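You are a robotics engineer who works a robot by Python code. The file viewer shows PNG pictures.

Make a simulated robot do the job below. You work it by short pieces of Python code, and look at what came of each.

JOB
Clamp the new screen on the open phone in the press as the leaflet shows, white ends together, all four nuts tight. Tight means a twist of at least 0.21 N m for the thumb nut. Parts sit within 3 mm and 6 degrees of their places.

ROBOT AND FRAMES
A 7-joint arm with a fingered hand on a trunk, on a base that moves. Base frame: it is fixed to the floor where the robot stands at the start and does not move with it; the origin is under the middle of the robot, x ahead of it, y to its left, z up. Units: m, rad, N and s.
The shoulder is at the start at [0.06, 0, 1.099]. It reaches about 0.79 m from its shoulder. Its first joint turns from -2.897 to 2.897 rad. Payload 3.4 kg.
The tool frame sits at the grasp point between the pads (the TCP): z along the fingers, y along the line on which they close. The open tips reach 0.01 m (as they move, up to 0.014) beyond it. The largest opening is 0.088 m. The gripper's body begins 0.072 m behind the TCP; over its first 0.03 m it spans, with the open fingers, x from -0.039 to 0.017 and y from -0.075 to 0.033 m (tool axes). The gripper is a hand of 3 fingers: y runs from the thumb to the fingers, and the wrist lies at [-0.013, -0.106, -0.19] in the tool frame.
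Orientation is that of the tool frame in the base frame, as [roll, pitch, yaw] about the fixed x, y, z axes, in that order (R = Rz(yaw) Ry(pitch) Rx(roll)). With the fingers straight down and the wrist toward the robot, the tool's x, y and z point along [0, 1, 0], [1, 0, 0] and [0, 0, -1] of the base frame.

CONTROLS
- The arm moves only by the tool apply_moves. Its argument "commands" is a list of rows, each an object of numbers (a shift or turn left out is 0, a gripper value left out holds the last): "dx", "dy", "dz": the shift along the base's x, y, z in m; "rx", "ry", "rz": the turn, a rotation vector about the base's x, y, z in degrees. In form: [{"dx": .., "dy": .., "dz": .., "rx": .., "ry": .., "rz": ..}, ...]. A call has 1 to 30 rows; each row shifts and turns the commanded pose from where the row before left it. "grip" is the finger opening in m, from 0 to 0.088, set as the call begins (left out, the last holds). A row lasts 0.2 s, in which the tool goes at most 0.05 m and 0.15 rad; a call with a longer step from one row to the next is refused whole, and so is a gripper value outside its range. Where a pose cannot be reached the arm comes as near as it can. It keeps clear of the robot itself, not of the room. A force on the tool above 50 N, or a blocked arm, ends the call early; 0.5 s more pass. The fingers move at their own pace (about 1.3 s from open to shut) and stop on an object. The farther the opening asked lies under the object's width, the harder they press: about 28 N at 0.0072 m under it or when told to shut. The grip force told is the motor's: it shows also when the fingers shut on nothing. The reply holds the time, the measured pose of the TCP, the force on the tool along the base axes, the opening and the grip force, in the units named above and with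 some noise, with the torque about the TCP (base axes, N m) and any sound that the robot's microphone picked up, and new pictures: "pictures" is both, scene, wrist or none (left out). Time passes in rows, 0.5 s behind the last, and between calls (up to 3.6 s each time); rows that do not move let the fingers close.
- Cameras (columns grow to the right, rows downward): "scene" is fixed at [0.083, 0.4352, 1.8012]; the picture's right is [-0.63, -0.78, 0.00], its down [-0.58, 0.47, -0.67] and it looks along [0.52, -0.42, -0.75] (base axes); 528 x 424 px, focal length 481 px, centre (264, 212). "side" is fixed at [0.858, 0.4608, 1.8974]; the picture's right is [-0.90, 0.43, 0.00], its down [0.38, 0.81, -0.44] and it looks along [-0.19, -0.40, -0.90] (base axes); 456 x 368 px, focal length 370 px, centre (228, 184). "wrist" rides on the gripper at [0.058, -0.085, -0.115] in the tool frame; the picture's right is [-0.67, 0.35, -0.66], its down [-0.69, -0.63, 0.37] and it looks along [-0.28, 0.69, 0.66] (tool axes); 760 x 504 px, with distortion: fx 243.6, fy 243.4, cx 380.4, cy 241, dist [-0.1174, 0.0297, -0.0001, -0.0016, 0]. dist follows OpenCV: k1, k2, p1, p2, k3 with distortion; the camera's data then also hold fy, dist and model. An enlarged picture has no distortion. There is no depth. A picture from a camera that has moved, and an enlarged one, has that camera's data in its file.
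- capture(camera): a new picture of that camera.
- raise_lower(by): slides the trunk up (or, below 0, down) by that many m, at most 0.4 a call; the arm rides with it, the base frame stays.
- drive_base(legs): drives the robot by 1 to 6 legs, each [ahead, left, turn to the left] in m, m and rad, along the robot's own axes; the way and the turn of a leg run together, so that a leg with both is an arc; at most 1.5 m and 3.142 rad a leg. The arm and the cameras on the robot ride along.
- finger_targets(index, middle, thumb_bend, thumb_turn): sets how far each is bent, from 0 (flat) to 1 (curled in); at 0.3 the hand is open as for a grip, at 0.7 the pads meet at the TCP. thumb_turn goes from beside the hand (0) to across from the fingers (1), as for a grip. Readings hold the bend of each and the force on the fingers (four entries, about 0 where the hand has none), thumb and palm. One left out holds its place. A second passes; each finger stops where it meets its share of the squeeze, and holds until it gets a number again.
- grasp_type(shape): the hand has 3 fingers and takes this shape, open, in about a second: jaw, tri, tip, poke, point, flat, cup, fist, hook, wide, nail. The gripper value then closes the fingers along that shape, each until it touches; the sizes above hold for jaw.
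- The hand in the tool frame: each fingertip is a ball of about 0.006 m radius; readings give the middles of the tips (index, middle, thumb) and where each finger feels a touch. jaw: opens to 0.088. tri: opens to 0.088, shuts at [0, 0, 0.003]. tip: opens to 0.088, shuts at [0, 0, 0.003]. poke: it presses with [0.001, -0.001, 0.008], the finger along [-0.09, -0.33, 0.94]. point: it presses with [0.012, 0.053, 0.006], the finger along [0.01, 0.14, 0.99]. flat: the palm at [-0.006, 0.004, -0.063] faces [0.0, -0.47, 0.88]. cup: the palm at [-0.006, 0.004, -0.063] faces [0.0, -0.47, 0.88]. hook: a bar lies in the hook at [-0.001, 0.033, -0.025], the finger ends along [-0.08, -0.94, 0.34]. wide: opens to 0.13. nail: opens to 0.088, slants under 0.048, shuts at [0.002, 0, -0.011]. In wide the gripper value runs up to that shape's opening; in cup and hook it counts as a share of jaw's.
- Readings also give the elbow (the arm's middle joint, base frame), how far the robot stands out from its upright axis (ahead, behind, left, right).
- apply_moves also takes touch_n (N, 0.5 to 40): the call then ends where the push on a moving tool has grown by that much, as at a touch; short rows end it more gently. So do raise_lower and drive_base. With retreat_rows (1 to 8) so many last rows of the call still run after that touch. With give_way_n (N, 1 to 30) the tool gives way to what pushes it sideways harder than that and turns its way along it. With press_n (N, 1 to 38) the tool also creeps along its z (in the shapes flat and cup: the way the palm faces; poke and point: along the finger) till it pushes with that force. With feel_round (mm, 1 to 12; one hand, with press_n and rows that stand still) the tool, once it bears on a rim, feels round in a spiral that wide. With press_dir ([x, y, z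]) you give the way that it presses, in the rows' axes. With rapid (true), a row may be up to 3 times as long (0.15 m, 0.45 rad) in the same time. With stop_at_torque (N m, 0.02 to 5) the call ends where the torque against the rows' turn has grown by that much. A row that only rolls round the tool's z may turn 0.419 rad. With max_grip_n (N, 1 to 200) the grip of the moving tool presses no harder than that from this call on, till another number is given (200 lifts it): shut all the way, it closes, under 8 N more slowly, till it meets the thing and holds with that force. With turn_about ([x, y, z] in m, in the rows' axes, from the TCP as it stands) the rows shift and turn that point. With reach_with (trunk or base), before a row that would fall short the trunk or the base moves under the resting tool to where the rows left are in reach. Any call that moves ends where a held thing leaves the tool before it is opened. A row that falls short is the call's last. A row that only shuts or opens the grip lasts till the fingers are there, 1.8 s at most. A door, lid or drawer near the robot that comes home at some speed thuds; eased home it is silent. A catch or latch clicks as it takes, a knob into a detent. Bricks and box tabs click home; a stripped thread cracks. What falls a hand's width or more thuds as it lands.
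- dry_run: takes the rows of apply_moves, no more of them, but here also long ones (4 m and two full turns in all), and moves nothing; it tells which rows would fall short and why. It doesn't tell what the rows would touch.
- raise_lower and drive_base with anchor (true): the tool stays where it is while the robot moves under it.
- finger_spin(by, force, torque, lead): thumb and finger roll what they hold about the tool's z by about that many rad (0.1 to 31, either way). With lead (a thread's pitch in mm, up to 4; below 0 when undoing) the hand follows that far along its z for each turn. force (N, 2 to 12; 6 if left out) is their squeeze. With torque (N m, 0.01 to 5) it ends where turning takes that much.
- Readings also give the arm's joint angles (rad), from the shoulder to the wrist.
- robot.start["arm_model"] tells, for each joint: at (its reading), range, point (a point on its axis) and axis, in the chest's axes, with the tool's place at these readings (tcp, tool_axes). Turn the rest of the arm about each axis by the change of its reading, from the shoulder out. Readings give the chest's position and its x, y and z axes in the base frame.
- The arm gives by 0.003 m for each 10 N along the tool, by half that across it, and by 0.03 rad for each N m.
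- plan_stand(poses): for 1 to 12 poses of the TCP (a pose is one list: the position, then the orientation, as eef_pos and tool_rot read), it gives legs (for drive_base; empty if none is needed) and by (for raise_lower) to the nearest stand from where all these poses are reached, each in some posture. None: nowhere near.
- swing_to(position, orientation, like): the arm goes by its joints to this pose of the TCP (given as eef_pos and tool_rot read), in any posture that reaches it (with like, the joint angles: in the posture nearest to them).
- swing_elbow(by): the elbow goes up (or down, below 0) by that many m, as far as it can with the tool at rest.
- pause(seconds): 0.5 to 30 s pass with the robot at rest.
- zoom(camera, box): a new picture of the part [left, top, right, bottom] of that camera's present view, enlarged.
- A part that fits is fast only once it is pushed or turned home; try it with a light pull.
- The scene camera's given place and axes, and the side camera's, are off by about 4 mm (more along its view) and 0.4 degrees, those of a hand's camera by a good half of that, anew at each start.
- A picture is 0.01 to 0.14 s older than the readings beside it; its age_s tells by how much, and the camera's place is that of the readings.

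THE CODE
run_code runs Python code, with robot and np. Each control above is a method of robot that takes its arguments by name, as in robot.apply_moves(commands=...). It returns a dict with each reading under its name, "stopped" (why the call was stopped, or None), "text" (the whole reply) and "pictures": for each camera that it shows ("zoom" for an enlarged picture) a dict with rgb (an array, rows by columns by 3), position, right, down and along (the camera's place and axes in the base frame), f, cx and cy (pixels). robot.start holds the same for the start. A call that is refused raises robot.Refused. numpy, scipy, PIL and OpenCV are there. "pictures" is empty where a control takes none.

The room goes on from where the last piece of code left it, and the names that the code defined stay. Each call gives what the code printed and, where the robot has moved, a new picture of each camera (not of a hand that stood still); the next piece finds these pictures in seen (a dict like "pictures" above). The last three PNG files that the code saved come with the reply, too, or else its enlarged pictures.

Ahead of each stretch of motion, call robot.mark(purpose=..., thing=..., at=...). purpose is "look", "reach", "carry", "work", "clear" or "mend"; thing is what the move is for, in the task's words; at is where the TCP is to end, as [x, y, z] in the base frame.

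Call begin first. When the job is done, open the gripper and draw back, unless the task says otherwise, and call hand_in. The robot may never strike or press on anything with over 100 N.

Request:
begin()

```text
The code runs in /workdir/runs/start0.
time_s: 0.0
eef_pos: [0.2613, -0.1552, 1.1528]
tool_rot: [3.139, -0.002, 1.571]
wrist_force: [0.3, -0.2, 0.7]
wrist_torque: [-0.01, -0.03, -0.02]
grip_width: 0.0873
grasp_force: 0.0
shape: jaw
bend: [0.3, 0.3, 0.3, 0.97]
finger forces: [0.0, 0.0, 0.0, 0.0, 0.0, 0.2]
fingertips: [[0.0053, 0.0485, 0.0023], [-0.0097, 0.0497, 0.0029], [0.0, -0.0494, 0.0003]]
joint angles: [0.302, -0.707, -0.461, 2.248, 0.143, 1.052, -0.778]
elbow: [-0.0856, 0.0313, 1.3179]
trunk travel left (down, up): [-0.572, 0.018]
robot x, y, heading: [0.0016, -0.0015, -0.001]
stands out: [0.326, 0.245, 0.237, 0.237]
chest position: [-0.0004, 0.0016, 1.0979]
chest axes: [[1.0, 0.0, 0.001], [0.0, 1.0, -0.0004], [-0.001, 0.0004, 1.0]]
at 0 s; pictures: scene, wrist, side
```

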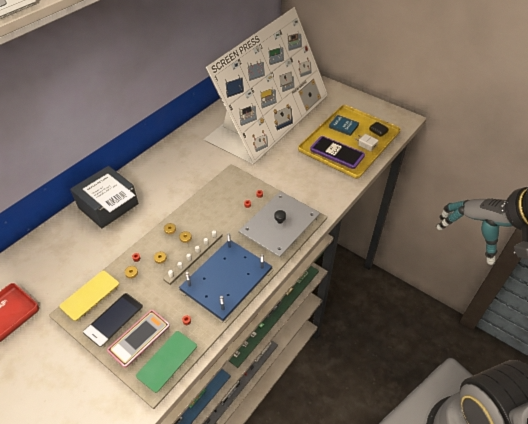

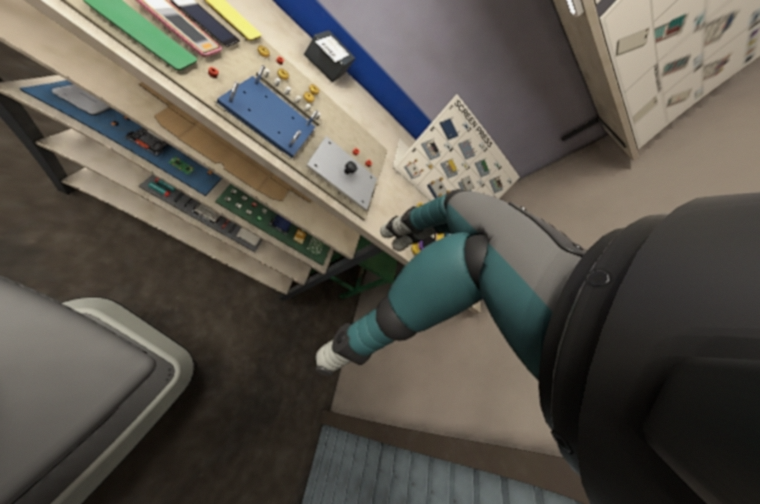

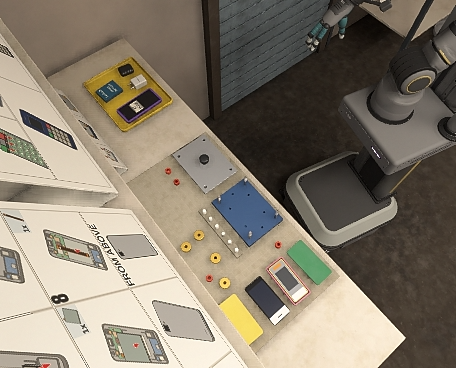

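```python
from PIL import Image
import cv2, json
print(robot.start.keys())
print(robot.start['arm_model'])
z=robot.zoom(camera='scene',box=[200,0,335,170])
p=z['pictures']['zoom']
print(p['rgb'].shape, {k:v for k,v in p.items() if k!='rgb'})
print(z['text'])
```

```text
dict_keys(['stopped', 'text', 'time_s', 'eef_pos', 'tool_rot', 'wrist_force', 'wrist_torque', 'grip_width', 'grasp_force', 'shape', 'bend', 'finger forces', 'fingertips', 'joint angles', 'elbow', 'trunk travel left (down, up)', 'robot x, y, heading', 'stands out', 'chest position', 'chest axes', 'pictures', 'arm_model'])
{'at': [0.30177, -0.70686, -0.46164, 2.24851, 0.14347, 1.05243, -0.77911], 'range': [[-2.86234, 2.86234], [-1.46608, 2.05949], [-2.56563, 2.56563], [0.03491, 2.56563], [-2.86234, 2.86234], [-2.00713, 2.00713], [-3.00197, 3.00197]], 'point': [[0.0609, -0.0004, -0.1532], [0.0611, -0.0004, 0.0003], [0.0127, 0.0146, 0.0598], [-0.0824, 0.0283, 0.2184], [-0.0091, -0.0407, 0.2487], [0.1582, -0.1696, 0.2434], [0.2003, -0.1695, 0.1875]], 'axis': [[-0.001, 0.0004, -1.0], [0.2973, 0.9548, 0.0001], [-0.6193, 0.1927, 0.7612], [0.5898, 0.7541, 0.2889], [0.792, -0.61, -0.0249], [0.5613, 0.7115, 0.4228], [0.6011, 0.0007, -0.7992]], 'slides': [False, False, False, False, False, False, False], 'tcp': [0.264, -0.1567, 0.0535], 'tool_axes': [[-0.0004, 1.0, 0.0006], [1.0, 0.0004, -0.0009], [-0.0009, 0.0006, -1.0]]}
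(424, 528, 3) {'position': array([0.083 , 0.4352, 1.8012]), 'right': array([-0.6296, -0.7769,  0.    ]), 'down': array([-0.5799,  0.4699, -0.6655]), 'along': array([ 0.5171, -0.419 , -0.7464]), 'f': 1199.3, 'cx': 255.3, 'cy': 528.8, 'age_s': 0.065}
2.49 times; it has an f, cx and cy of its own
at 0 s; pictures: 002_zoom.png
```

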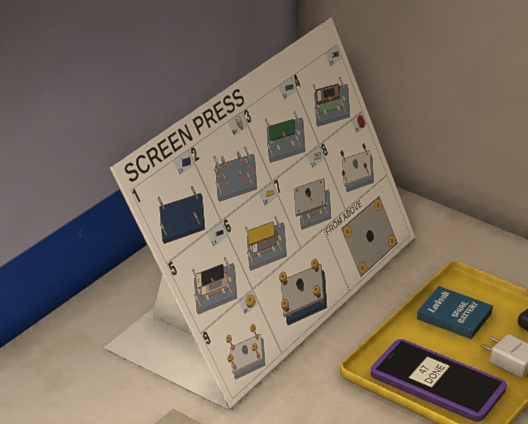

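```python
def Z(cam,box,name=None,scale=2):
    z=robot.zoom(camera=cam,box=box)
    p=z['pictures']['zoom']
    if name:
        im=Image.fromarray(p['rgb'])
        im=im.resize((int(im.width*scale),int(im.height*scale)),Image.LANCZOS)
        im.save(name)
    return p
a=Z('scene',[210,45,290,110],'a.png')
b=Z('scene',[255,20,335,85],'b.png')
c=Z('scene',[235,80,325,155],'c.png')
```

```text
at 0 s; pictures: a.png, b.png, c.png
```

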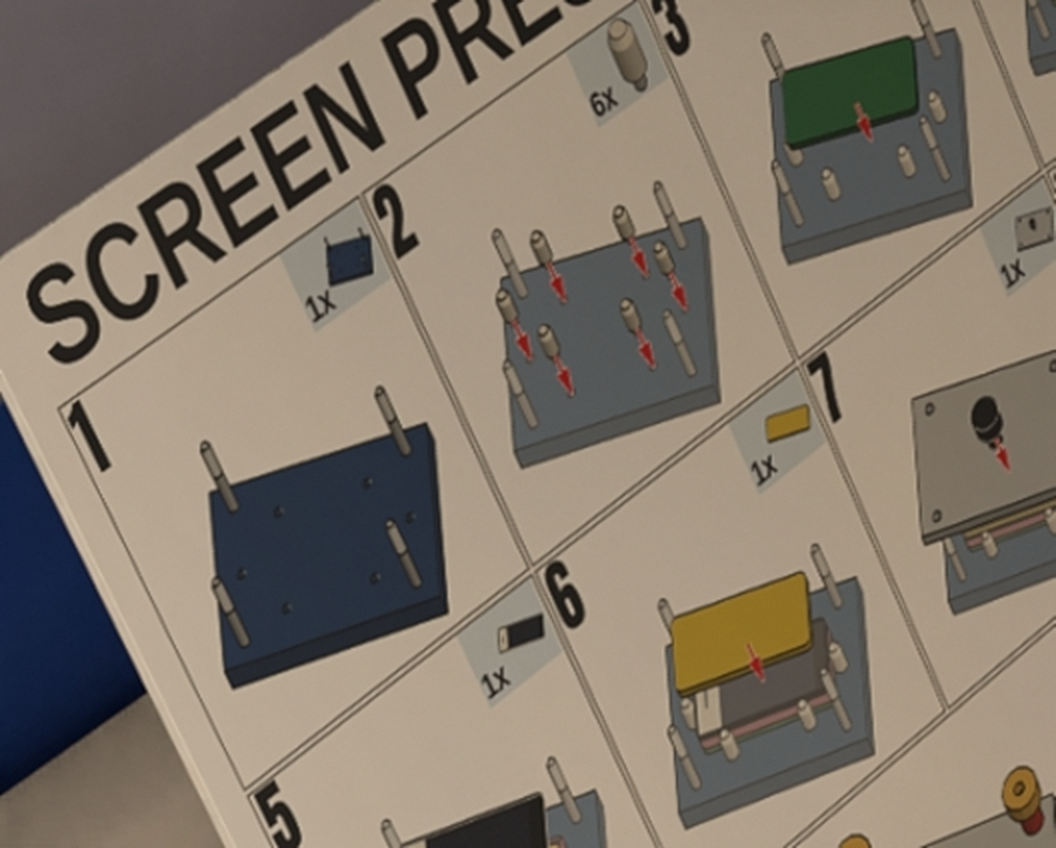

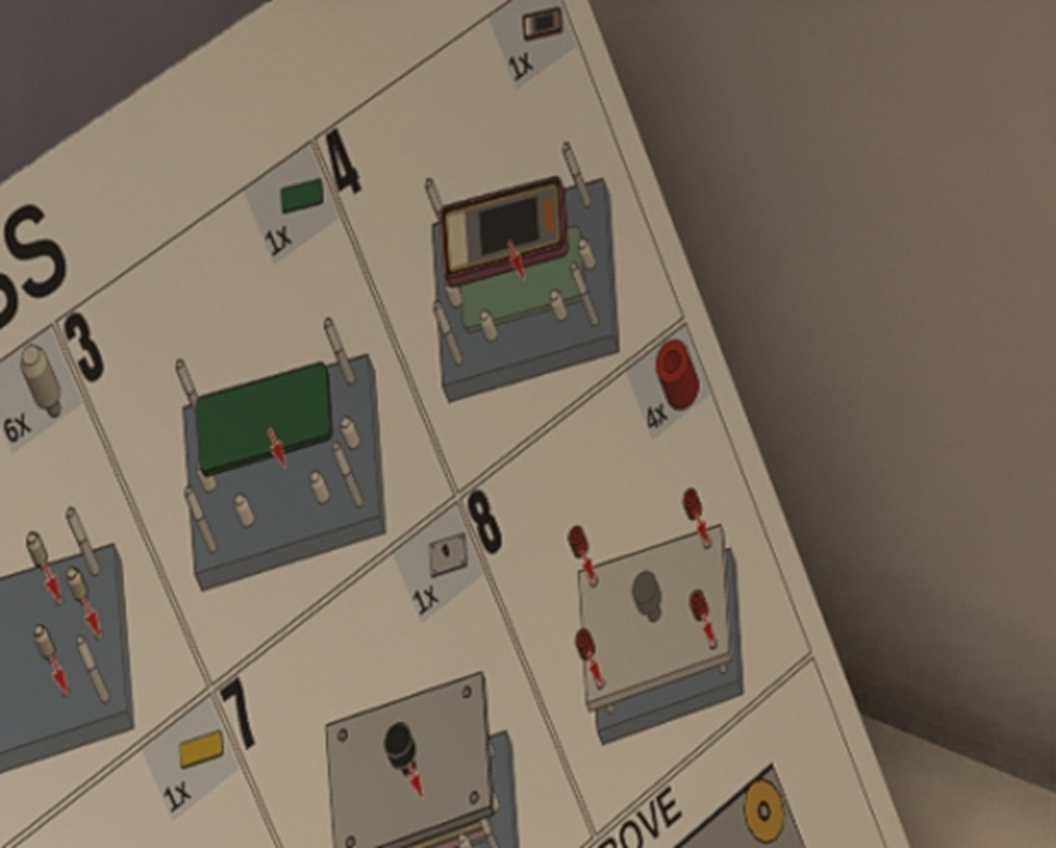

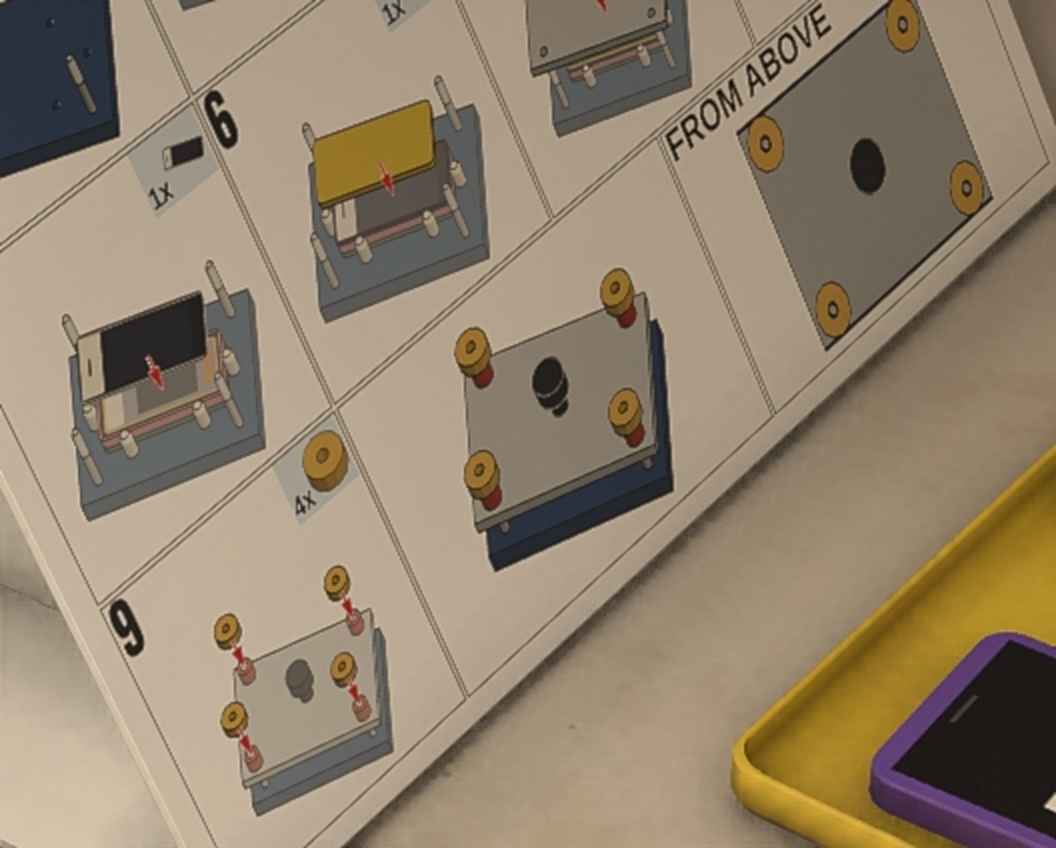

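```python
a=Z('scene',[40,150,340,410],'a.png')
b=Z('side',[140,120,350,350],'b.png')
c=Z('scene',[155,220,280,325],'c.png')
```

```text
at 0 s; pictures: a.png, b.png, c.png
```

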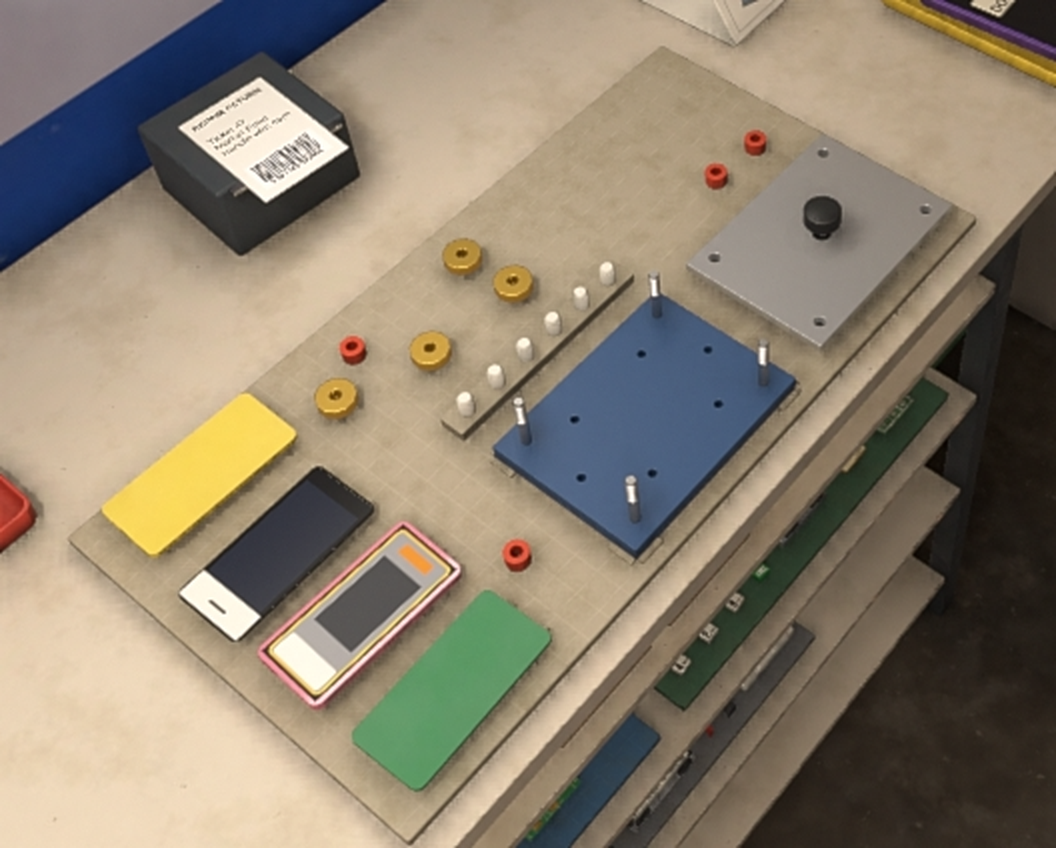

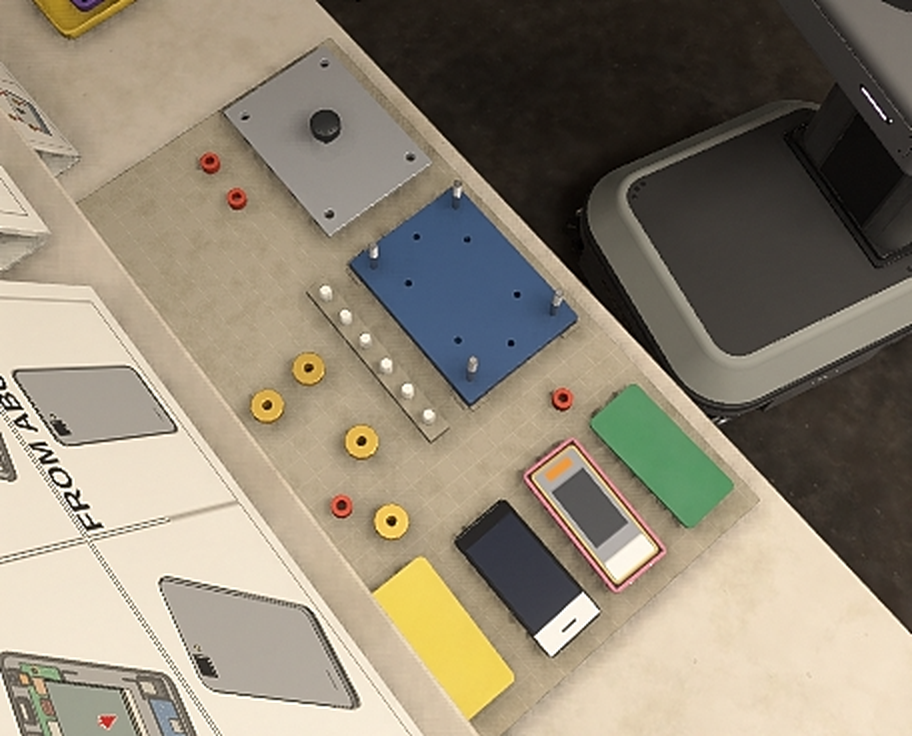

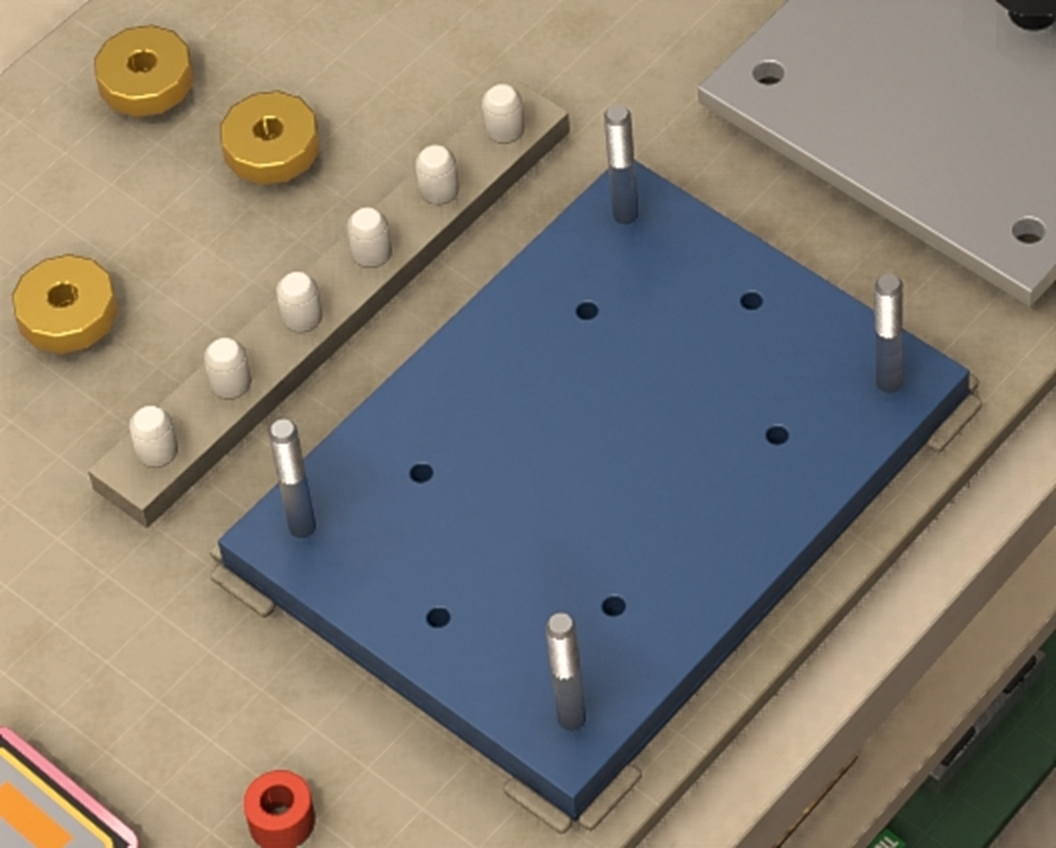

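```python
def ray(p,u,v):
    d=np.array(p['along'])+np.array(p['right'])*(u-p['cx'])/p['f']+np.array(p['down'])*(v-p['cy'])/p['f']
    return np.array(p['position']),d/np.linalg.norm(d)
def proj(p,X):
    X=np.asarray(X,float)-np.array(p['position'])
    z=X@np.array(p['along'])
    return np.stack([p['cx']+p['f']*(X@np.array(p['right']))/z,p['cy']+p['f']*(X@np.array(p['down']))/z],-1)
def onz(p,u,v,z):
    o,d=ray(p,u,v); return o+d*(z-o[2])/d[2]
def tri(rs):
    A=np.zeros((3,3));b=np.zeros(3)
    for o,d in rs:
        M=np.eye(3)-np.outer(d,d);A+=M;b+=M@o
    X=np.linalg.solve(A,b)
    return X,[np.linalg.norm(np.cross(X-o,d)) for o,d in rs]
cam0={k:{kk:vv for kk,vv in robot.start['pictures'][k].items() if kk!='rgb'} for k in ['scene','side','wrist']}
print(cam0)
def mosaic(cam,box,S=6,n=1):
    W,H={'scene':(528,424),'side':(456,368)}[cam]
    c=cam0[cam]
    l,t,r,b=box
    out=np.zeros((int((b-t)*S),int((r-l)*S),3),np.float32); wt=np.zeros(out.shape[:2],np.float32)
    P=dict(c); P['f']=c['f']*S; P['cx']=(c['cx']-l)*S; P['cy']=(c['cy']-t)*S
    bw,bh=W/6,H/6
    nx=max(1,int(np.ceil((r-l-4)/(bw-4))));ny=max(1,int(np.ceil((b-t-4)/(bh-4))))
    xs=np.linspace(l,r-bw,nx) if nx>1 else [(l+r-bw)/2]
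    ys=np.linspace(t,b-bh,ny) if ny>1 else [(t+b-bh)/2]
    for x in xs:
        for y in ys:
          for i in range(n):
            p=robot.zoom(camera=cam,box=[float(x),float(y),float(x+bw),float(y+bh)])['pictures']['zoom']
            s=P['f']/p['f']
            M=np.array([[s,0,P['cx']-s*p['cx']],[0,s,P['cy']-s*p['cy']]])
            w=cv2.warpAffine(np.ones(p['rgb'].shape[:2],np.float32),M,(out.shape[1],out.shape[0]),flags=cv2.INTER_LINEAR)
            im=cv2.warpAffine(p['rgb'].astype(np.float32),M,(out.shape[1],out.shape[0]),flags=cv2.INTER_LINEAR)
            out+=im; wt+=w
    P['rgb']=np.clip(out/np.maximum(wt,1e-3)[...,None],0,255).astype(np.uint8)
    return P
import time
t0=time.time()
MS=mosaic('scene',[44,160,332,405]); MD=mosaic('side',[150,125,340,350])
print(time.time()-t0)
Image.fromarray(MS['rgb']).save('ms.png');Image.fromarray(MD['rgb']).save('md.png')
print({k:v for k,v in MS.items() if k!='rgb'})
```

```text
{'scene': {'position': array([0.083 , 0.4352, 1.8012]), 'right': array([-0.6296, -0.7769,  0.    ]), 'down': array([-0.5799,  0.4699, -0.6655]), 'along': array([ 0.5171, -0.419 , -0.7464]), 'f': 480.9, 'cx': 264.0, 'cy': 212.0, 'age_s': 0.065}, 'side': {'position': array([0.858 , 0.4608, 1.8974]), 'right': array([-0.9045,  0.4266,  0.    ]), 'down': array([ 0.3823,  0.8106, -0.4435]), 'along': array([-0.1892, -0.4011, -0.8963]), 'f': 369.5, 'cx': 228.0, 'cy': 184.0, 'age_s': 0.092}, 'wrist': {'position': array([ 0.1754, -0.0977,  1.2671]), 'right': array([ 0.3503, -0.6689,  0.6556]), 'down': array([-0.6285, -0.6868, -0.3651]), 'along': array([ 0.6945, -0.2842, -0.661 ]), 'f': 243.6, 'cx': 380.4, 'cy': 241.0, 'fy': 243.4, 'dist': array([-1.174e-01,  2.970e-02, -1.000e-04, -1.600e-03,  0.000e+00]), 'model': 'radial', 'age_s': 0.087}}
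19.676836013793945
{'position': array([0.083 , 0.4352, 1.8012]), 'right': array([-0.6296, -0.7769,  0.    ]), 'down': array([-0.5799,  0.4699, -0.6655]), 'along': array([ 0.5171, -0.419 , -0.7464]), 'f': 2885.3999999999996, 'cx': 1320.0, 'cy': 312.0, 'age_s': 0.065}
at 0 s; pictures: ms.png, md.png
```

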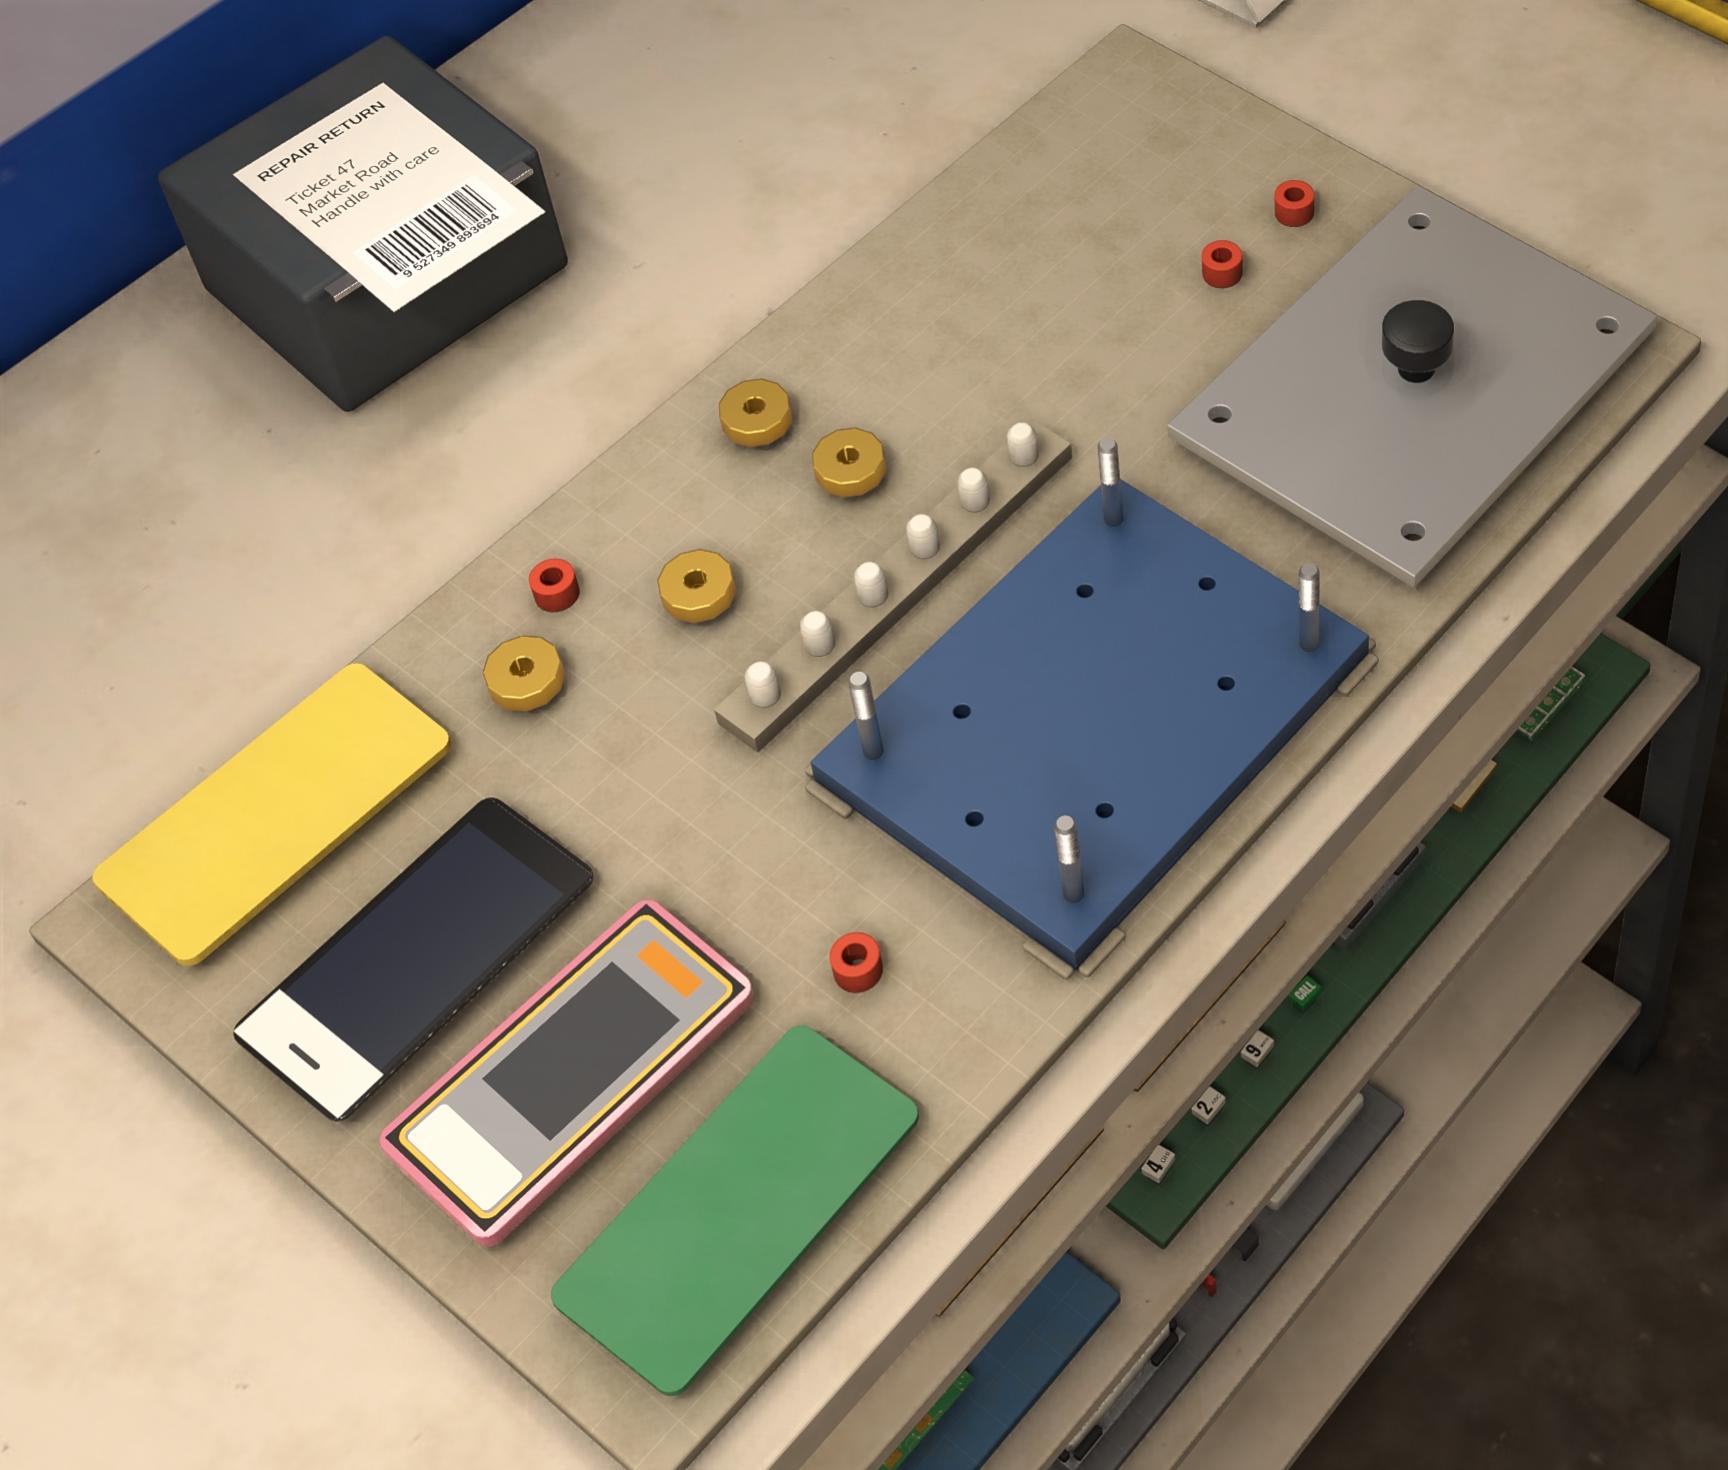

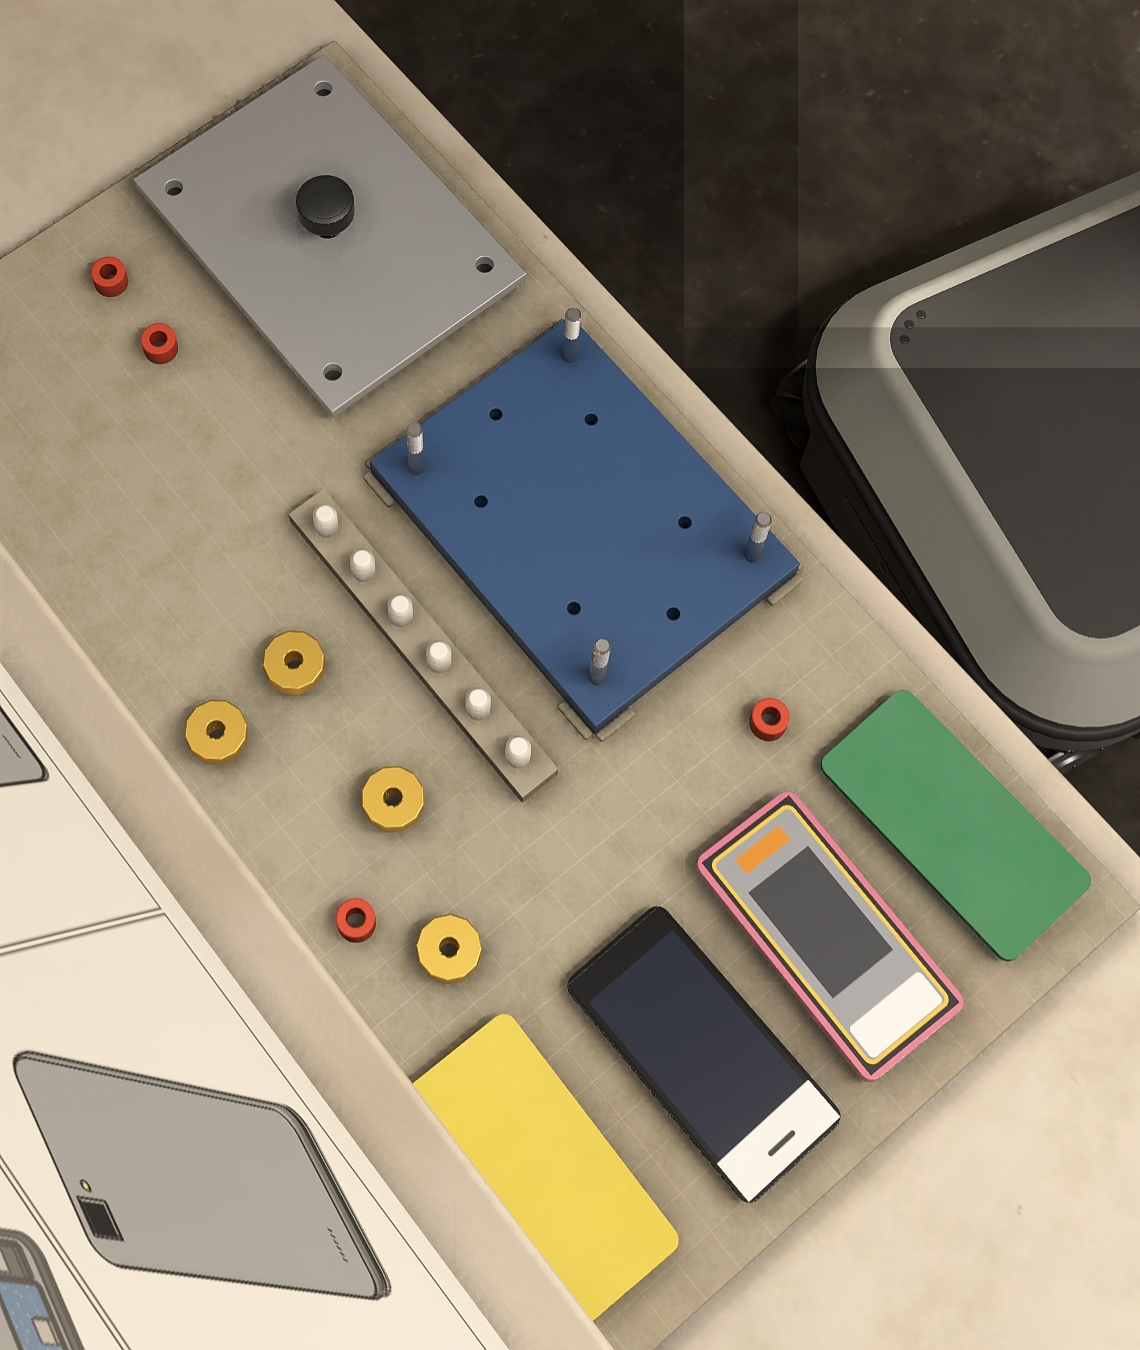

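```python
np.set_printoptions(precision=4,suppress=True,linewidth=150)
def darkc(P,u,v,r=14):
    g=P['rgb'][v-r:v+r+1,u-r:u+r+1].astype(float).sum(2)
    bg=np.median(np.r_[g[0],g[-1],g[:,0],g[:,-1]]); lo=np.percentile(g,5)
    w=np.clip((bg-g)/(bg-lo)*2-0.5,0,1)
    yy,xx=np.mgrid[-r:r+1,-r:r+1]
    return u+(w*xx).sum()/w.sum(), v+(w*yy).sum()/w.sum(), w.sum()
H={'h_xm':((1085,591),(481,501)),'h_m':((1207,583),(496,414)),'h_nm':((1226,684),(591,419)),'h_xp':((962,711),(574,608)),'h_p':((974,819),(673,613)),'h_np':((1104,810),(685,522))}
C={}
for k,(a,b) in H.items():
    A=darkc(MS,*a);B=darkc(MD,*b,r=11)
    C[k]=(A[:2],B[:2]); print(k,A,B)
C.update({'p_xm':((1418.5,221),(173.5,187.5)),'p_nm':((1607,325),(323,88.5)),'p_np':((1412.5,531),(484,264.5)),'p_xp':((1219,413.5),(332,372)),
's_xm':((1107.5,443.5),(414,428)),'s_nm':((1309.5,570),(573,314)),'s_np':((1065,823),(763.5,519)),'s_xp':((858.5,679),(602,646)),
'n1':((754,405),(215.5,729.5)),'n2':((847.5,455),(293.5,659)),'n3':((695,578.5),(392.5,796.5)),'n4':((521.5,666),(449,947)),
'r1':((1294,194),(108,271.5)),'r2':((1222,255),(158.5,339)),'r3':((552,576),(355.5,917.5)),'r4':((855.5,954),(770.5,716)),
'knob':((1418,322),(325,199)),
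'pin1':((1021,430),(325,514)),'pin2':((972,475),(362.5,559)),'pin3':((921,522),(400.5,604)),'pin4':((869,570),(439,650)),'pin5':((815,619),(479,697.5)),'pin6':((760,670),(518.5,746)),
'b_xp':((812,764),(596,727)),'b_np':((1076,952),(799,564)),'b_nm':((1368,636),(568,319)),
'bat1':((612,962),(749,892)),'bat2':((679,1020),(809,847)),'bat3':((550,1140),(892,949)),'bat4':((483,1079),(832,997)),
'mat':((1700,343),(334,41))
})
for k,(a,b) in C.items():
    X,e=tri([ray(MS,*a),ray(MD,*b)]); print(k,X,np.round(e[0]*1000,2))
```

```text
h_xm (np.float64(1084.3074437100186), np.float64(590.8252583420888), np.float64(173.25115207373273)) (np.float64(480.475045949385), np.float64(501.0880814364485), np.float64(128.6))
h_m (np.float64(1206.4426951004484), np.float64(583.4251461257584), np.float64(172.31339712918663)) (np.float64(495.4332389082418), np.float64(413.98625732113464), np.float64(117.14349775784754))
h_nm (np.float64(1225.5739420111042), np.float64(683.2068846391116), np.float64(185.89449541284404)) (np.float64(590.8254969775121), np.float64(419.03810347269325), np.float64(119.46660730187))
h_xp (np.float64(961.2299930861636), np.float64(711.2800103707544), np.float64(194.47058823529412)) (np.float64(573.4229987058606), np.float64(607.948234424108), np.float64(139.88793103448273))
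h_p (np.float64(973.7898364799142), np.float64(818.613296059434), np.float64(208.904)) (np.float64(672.8407310704961), np.float64(613.4373064545509), np.float64(137.24166666666667))
h_np (np.float64(1104.0610217501264), np.float64(810.1685584218513), np.float64(207.66806722689077)) (np.float64(684.4637325914742), np.float64(522.1369527234483), np.float64(130.1346578366446))
h_xm [0.6708 0.079  0.8715] 0.47
h_m [0.6433 0.0389 0.8712] 0.51
h_nm [0.6007 0.0623 0.8713] 0.56
h_xp [0.654  0.1495 0.8719] 0.45
h_p [0.6114 0.1728 0.872 ] 0.52
h_np [0.5839 0.1327 0.8717] 0.56
p_xm [ 0.7418 -0.1553  0.8714] 0.41
p_nm [ 0.6441 -0.1789  0.871 ] 0.59
p_np [ 0.6115 -0.0416  0.8716] 0.54
p_xp [ 0.7092 -0.0181  0.872 ] 0.35
s_xm [0.6924 0.0487 0.92  ] 0.3
s_nm [0.5949 0.0254 0.919 ] 0.21
s_np [0.5622 0.1626 0.9202] 0.31
s_xp [0.6599 0.186  0.92  ] 0.09
n1 [0.8354 0.1311 0.8722] 0.07
n2 [0.788  0.115  0.8723] 0.21
n3 [0.7726 0.1968 0.8726] 0.12
n4 [0.7781 0.2712 0.8732] 0.02
r1 [ 0.7919 -0.1244  0.8684] 0.23
r2 [ 0.7825 -0.0761  0.8685] 0.04
r3 [0.8111 0.2402 0.8706] 0.07
r4 [0.5926 0.2377 0.8699] 0.26
knob [ 0.6765 -0.0982  0.9011] 0.14
pin1 [0.7453 0.0567 0.884 ] 0.04
pin2 [0.7382 0.0861 0.8843] 0.25
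pin3 [0.7311 0.1154 0.8845] 0.05
pin4 [0.7241 0.1445 0.8846] 0.05
pin5 [0.717  0.174  0.8852] 0.02
pin6 [0.7103 0.2031 0.8847] 0.02
b_xp [0.6707 0.2069 0.8705] 0.05
b_np [0.5428 0.1758 0.8706] 0.16
b_nm [0.5848 0.0041 0.868 ] 0.15
bat1 [0.6428 0.308  0.8737] 0.45
bat2 [0.6077 0.3013 0.8738] 0.22
bat3 [0.5963 0.3586 0.8737] 0.59
bat4 [0.6314 0.3655 0.8733] 0.6
mat [ 0.622  -0.2161  0.8527] 1.21
at 0 s; pictures: none, as the robot has not moved
```

```python
from scipy.spatial.transform import Rotation as Rot
def Rof(r): return Rot.from_euler('xyz',r['tool_rot']).as_matrix()
def tipsW(r): return np.array(r['eef_pos'])+np.array(r['fingertips'])@Rof(r).T
r0=robot.start
T=tipsW(r0); print(T)
print(proj(cam0['scene'],T),proj(cam0['side'],T))
hs=mosaic('scene',[428,170,528,280]); hd=mosaic('side',[290,0,380,70])
for P,n in ((hs,'a.png'),(hd,'b.png')):
    im=P['rgb'].copy()
    for q in proj(P,T): cv2.circle(im,(int(round(q[0])),int(round(q[1]))),2,(255,0,0),-1)
    Image.fromarray(im).resize((im.shape[1]*2,im.shape[0]*2),Image.LANCZOS).save(n)
p=Z('side',[270,0,456,260],'c.png')
```

```text
[[ 0.3098 -0.1499  1.1506]
 [ 0.311  -0.1649  1.15  ]
 [ 0.2119 -0.1552  1.1524]]
[[440.7945 227.0246]
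 [445.3947 222.7746]
 [491.4216 259.9575]] [[313.4157  48.4641]
 [310.1852  45.1852]
 [342.5837  35.8138]]
at 0 s; pictures: a.png, b.png, c.png
```

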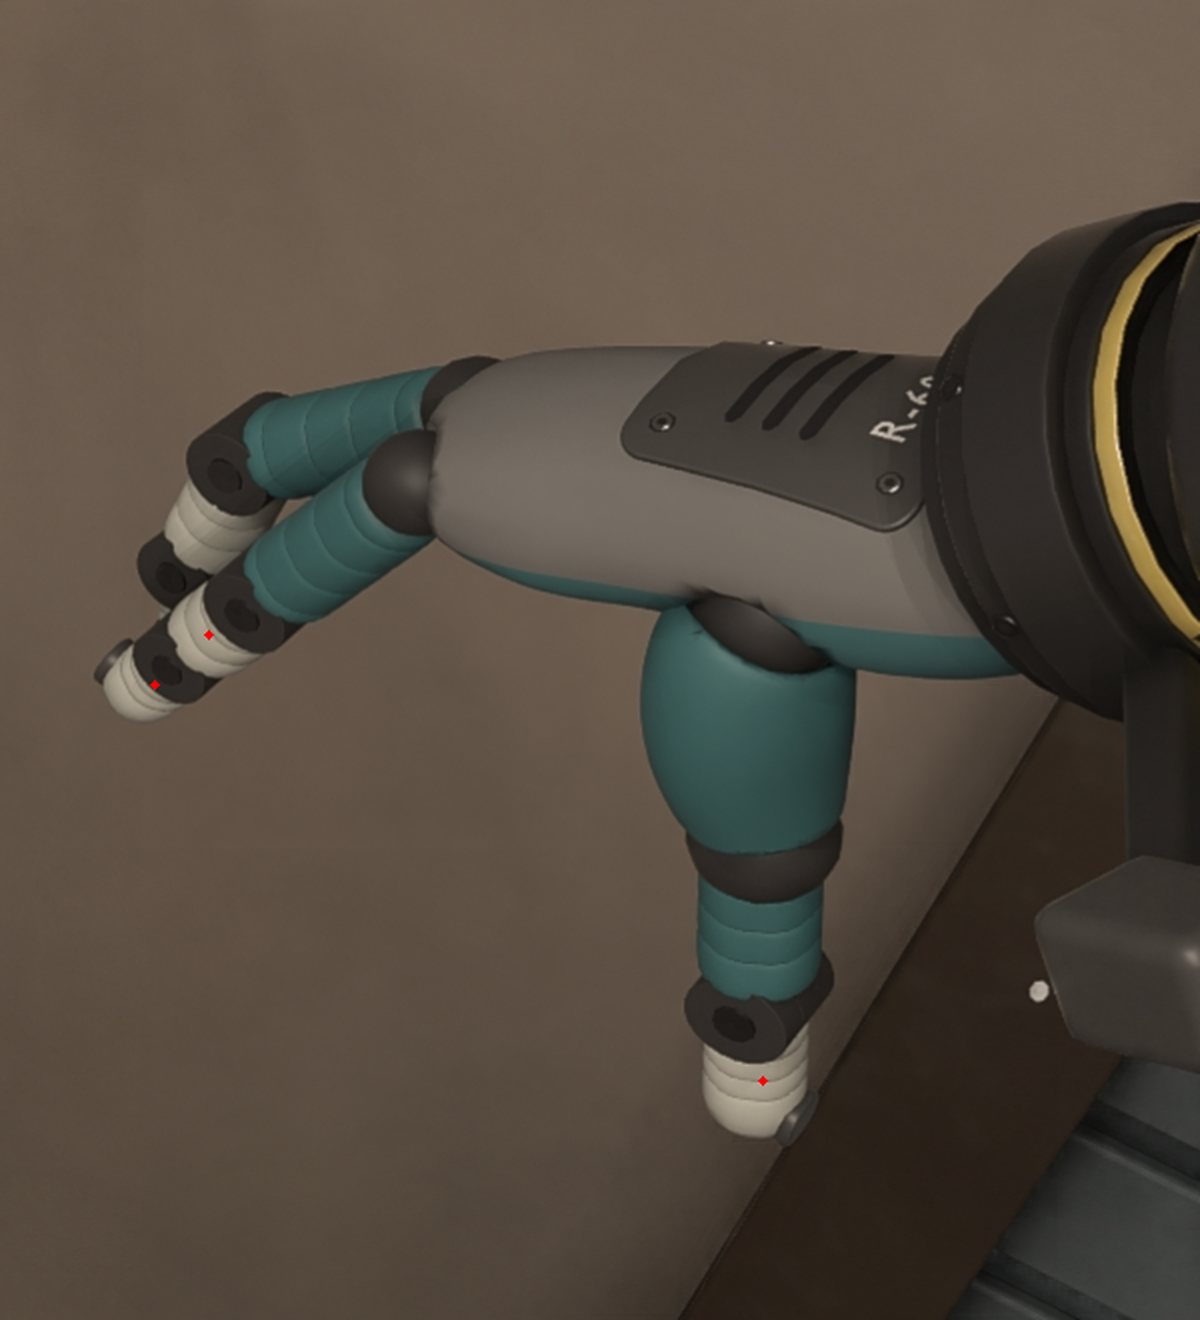

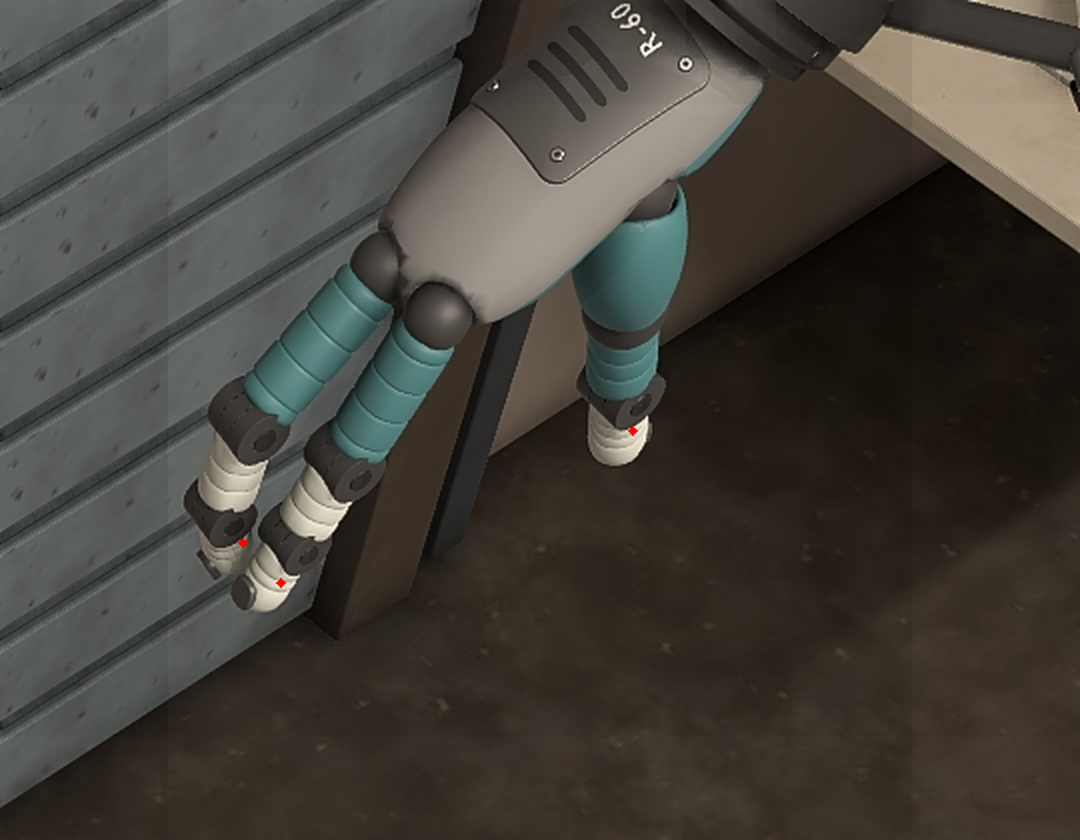

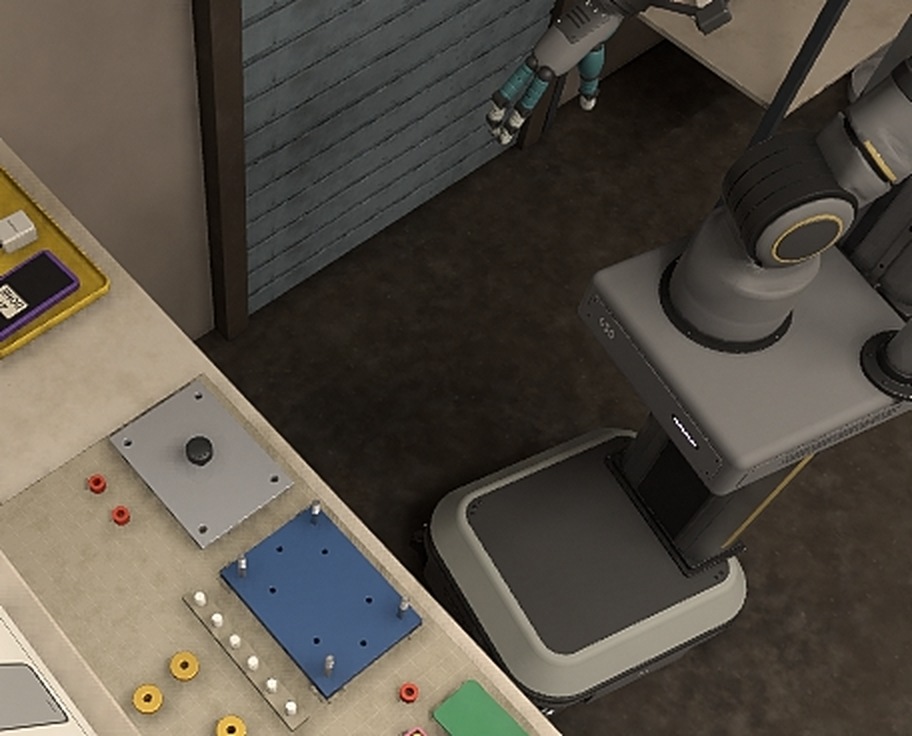

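```python
W0={k:tri([ray(MS,*a),ray(MD,*b)])[0] for k,(a,b) in C.items()}
c0=np.mean([W0[k] for k in H],0); print(c0)
du=(W0['h_p']-W0['h_m'])+(W0['h_xp']-W0['h_xm'])+(W0['h_np']-W0['h_nm']); th=np.arctan2(du[1],du[0])-np.pi/2; print(np.degrees(th))
ev=np.array([np.cos(th),np.sin(th),0]);eu=np.array([-np.sin(th),np.cos(th),0])
def vu(X): return np.array([(X-c0)@ev,(X-c0)@eu,X[2]])
for k in W0: print(k,vu(W0[k])*1000)
for zz in (0.85,0.856):
  print([vu(onz(MS,u,v,zz))*1000 for u,v in ((1728,385),(750,1470))],[vu(onz(MD,u,v,zz))*1000 for u,v in ((336,0),(1140,845))])
print(vu(np.zeros(3)))
# shelf corners, assume flush in u with leg
for uv in ((1724,455),(1699,668),(1669,845),(1640,1002)):
    print([np.round(vu(onz(MS,*uv,zz))*1000) for zz in (0.8,0.7,0.6,0.5,0.4,0.3,0.2)])
print([np.round(vu(onz(MS,1640,1070,0))*1000)])
```

```text
[0.6274 0.1059 0.8716]
13.402023929790776
h_xm [ 36.0549 -36.1763 871.475 ]
h_m [  0.0127 -68.8209 871.1916]
h_nm [-36.0676 -36.2064 871.3258]
h_xp [ 36.0228  36.2343 871.8955]
h_p [  0.0006  68.7789 871.9652]
h_np [-36.0234  36.1904 871.7002]
p_xm [  50.7901 -280.6121  871.4154]
p_nm [ -49.77   -280.8843  870.9893]
p_np [ -49.6637 -139.821   871.5523]
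p_xp [  50.868  -139.6178  872.0406]
s_xm [ 49.9864 -70.6829 919.961 ]
s_nm [-50.2848 -70.7627 918.9883]
s_np [-50.2379  70.2508 920.1648]
s_xp [ 50.1981  70.3616 920.0007]
n1 [208.185  -23.7217 872.2446]
n2 [158.3344 -28.3625 872.3183]
n3 [162.3285  54.7747 872.6196]
n4 [184.9202 125.846  873.1607]
r1 [ 106.6638 -262.0871  868.4192]
r2 [ 108.7793 -212.9475  868.4937]
r3 [209.8236  88.0966 870.6384]
r4 [ -3.2258 136.3328 869.864 ]
knob [   0.5322 -209.8681  901.0508]
pin1 [103.2992 -75.1372 884.0413]
pin2 [103.2368 -44.9705 884.2708]
pin3 [103.1109 -14.8199 884.5018]
pin4 [103.0497  15.1454 884.581 ]
pin5 [102.9561  45.5171 885.1904]
pin6 [103.1627  75.3623 884.6984]
b_xp [ 65.5508  88.2356 870.459 ]
b_np [-66.0486  87.5783 870.5936]
b_nm [-64.9913 -89.1098 867.9977]
bat1 [ 61.8451 193.0236 873.7475]
bat2 [ 26.1622 194.6858 873.8388]
bat3 [ 28.3339 253.0348 873.7123]
bat4 [ 64.0587 251.6538 873.2913]
mat [ -79.8578 -311.9418  852.7266]
[array([-101.3629, -299.6219,  850.    ]), array([-96.7722, 287.3669, 850.    ])] [array([ -99.2779, -336.617 ,  850.    ]), array([-103.8764,  289.7158,  850.    ])]
[array([-103.5823, -294.9153,  856.    ]), array([-99.0205, 288.3709, 856.    ])] [array([ -96.9527, -333.0171,  856.    ]), array([-101.5249,  289.7277,  856.    ])]
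[-0.6348  0.0424  0.    ]
[array([-103., -303.,  800.]), array([ -68., -378.,  700.]), array([ -33., -453.,  600.]), array([   2., -528.,  500.]), array([  36., -603.,  400.]), array([  71., -677.,  300.]), array([ 106., -752.,  200.])]
[array([-156., -199.,  800.]), array([-127., -264.,  700.]), array([ -97., -328.,  600.]), array([ -67., -393.,  500.]), array([ -38., -458.,  400.]), array([  -8., -522.,  300.]), array([  22., -587.,  200.])]
[array([-193., -120.,  800.]), array([-167., -177.,  700.]), array([-141., -233.,  600.]), array([-115., -290.,  500.]), array([ -89., -346.,  400.]), array([ -63., -403.,  300.]), array([ -37., -460.,  200.])]
[array([-222.,  -55.,  800.]), array([-199., -105.,  700.]), array([-176., -155.,  600.]), array([-153., -205.,  500.]), array([-130., -255.,  400.]), array([-106., -305.,  300.]), array([ -83., -356.,  200.])]
[array([ -65., -413.,    0.])]
at 0 s; pictures: none, as the robot has not moved
```

```python
p=Z('scene',[0,0,130,104],'a.png',scale=1)
def line_vz(P,uv):
    o,d=ray(P,*uv); return np.array([(o-c0)@ev,o[2]]),np.array([d@ev,d[2]])
for a in ((0,42),(100,0)):
  o1,d1=line_vz(cam0['scene'],a)
  for b in ((0,545),(610,1350)):
    o2,d2=line_vz(MD,b)
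    s=np.linalg.solve(np.c_[d1,-d2],o2-o1); print(o1+s[0]*d1)
def Wp(v,u,z): return np.array([c0[0],c0[1],0])+ev*v+eu*u+np.array([0,0,z])
poses=[list(Wp(v,u,z))+[np.pi,0,np.pi/2+th] for v,u,z in [(0.208,-0.024,0.865),(0.205,0.23,0.862),(0.107,-0.262,0.865),(0,-0.21,0.89),(-0.05,-0.07,0.92),(-0.05,0.07,0.92),(-0.04,0.23,0.862),(0.21,0.088,0.865),(0.21,0.088,0.98)]]
print(robot.plan_stand(poses=[[float(x) for x in p] for p in poses]))
```

```text
[0.2746 1.4299]
[0.2744 1.43  ]
[0.2743 1.4253]
[0.2741 1.4255]
{'stopped': None, 'text': 'legs: [[0.225, 0.0, 0.0]]\nby: -0.1', 'legs': [[0.225, 0.0, 0.0]], 'by': -0.1, 'pictures': {}}
at 0 s; pictures: scene, wrist, side, a.png
```

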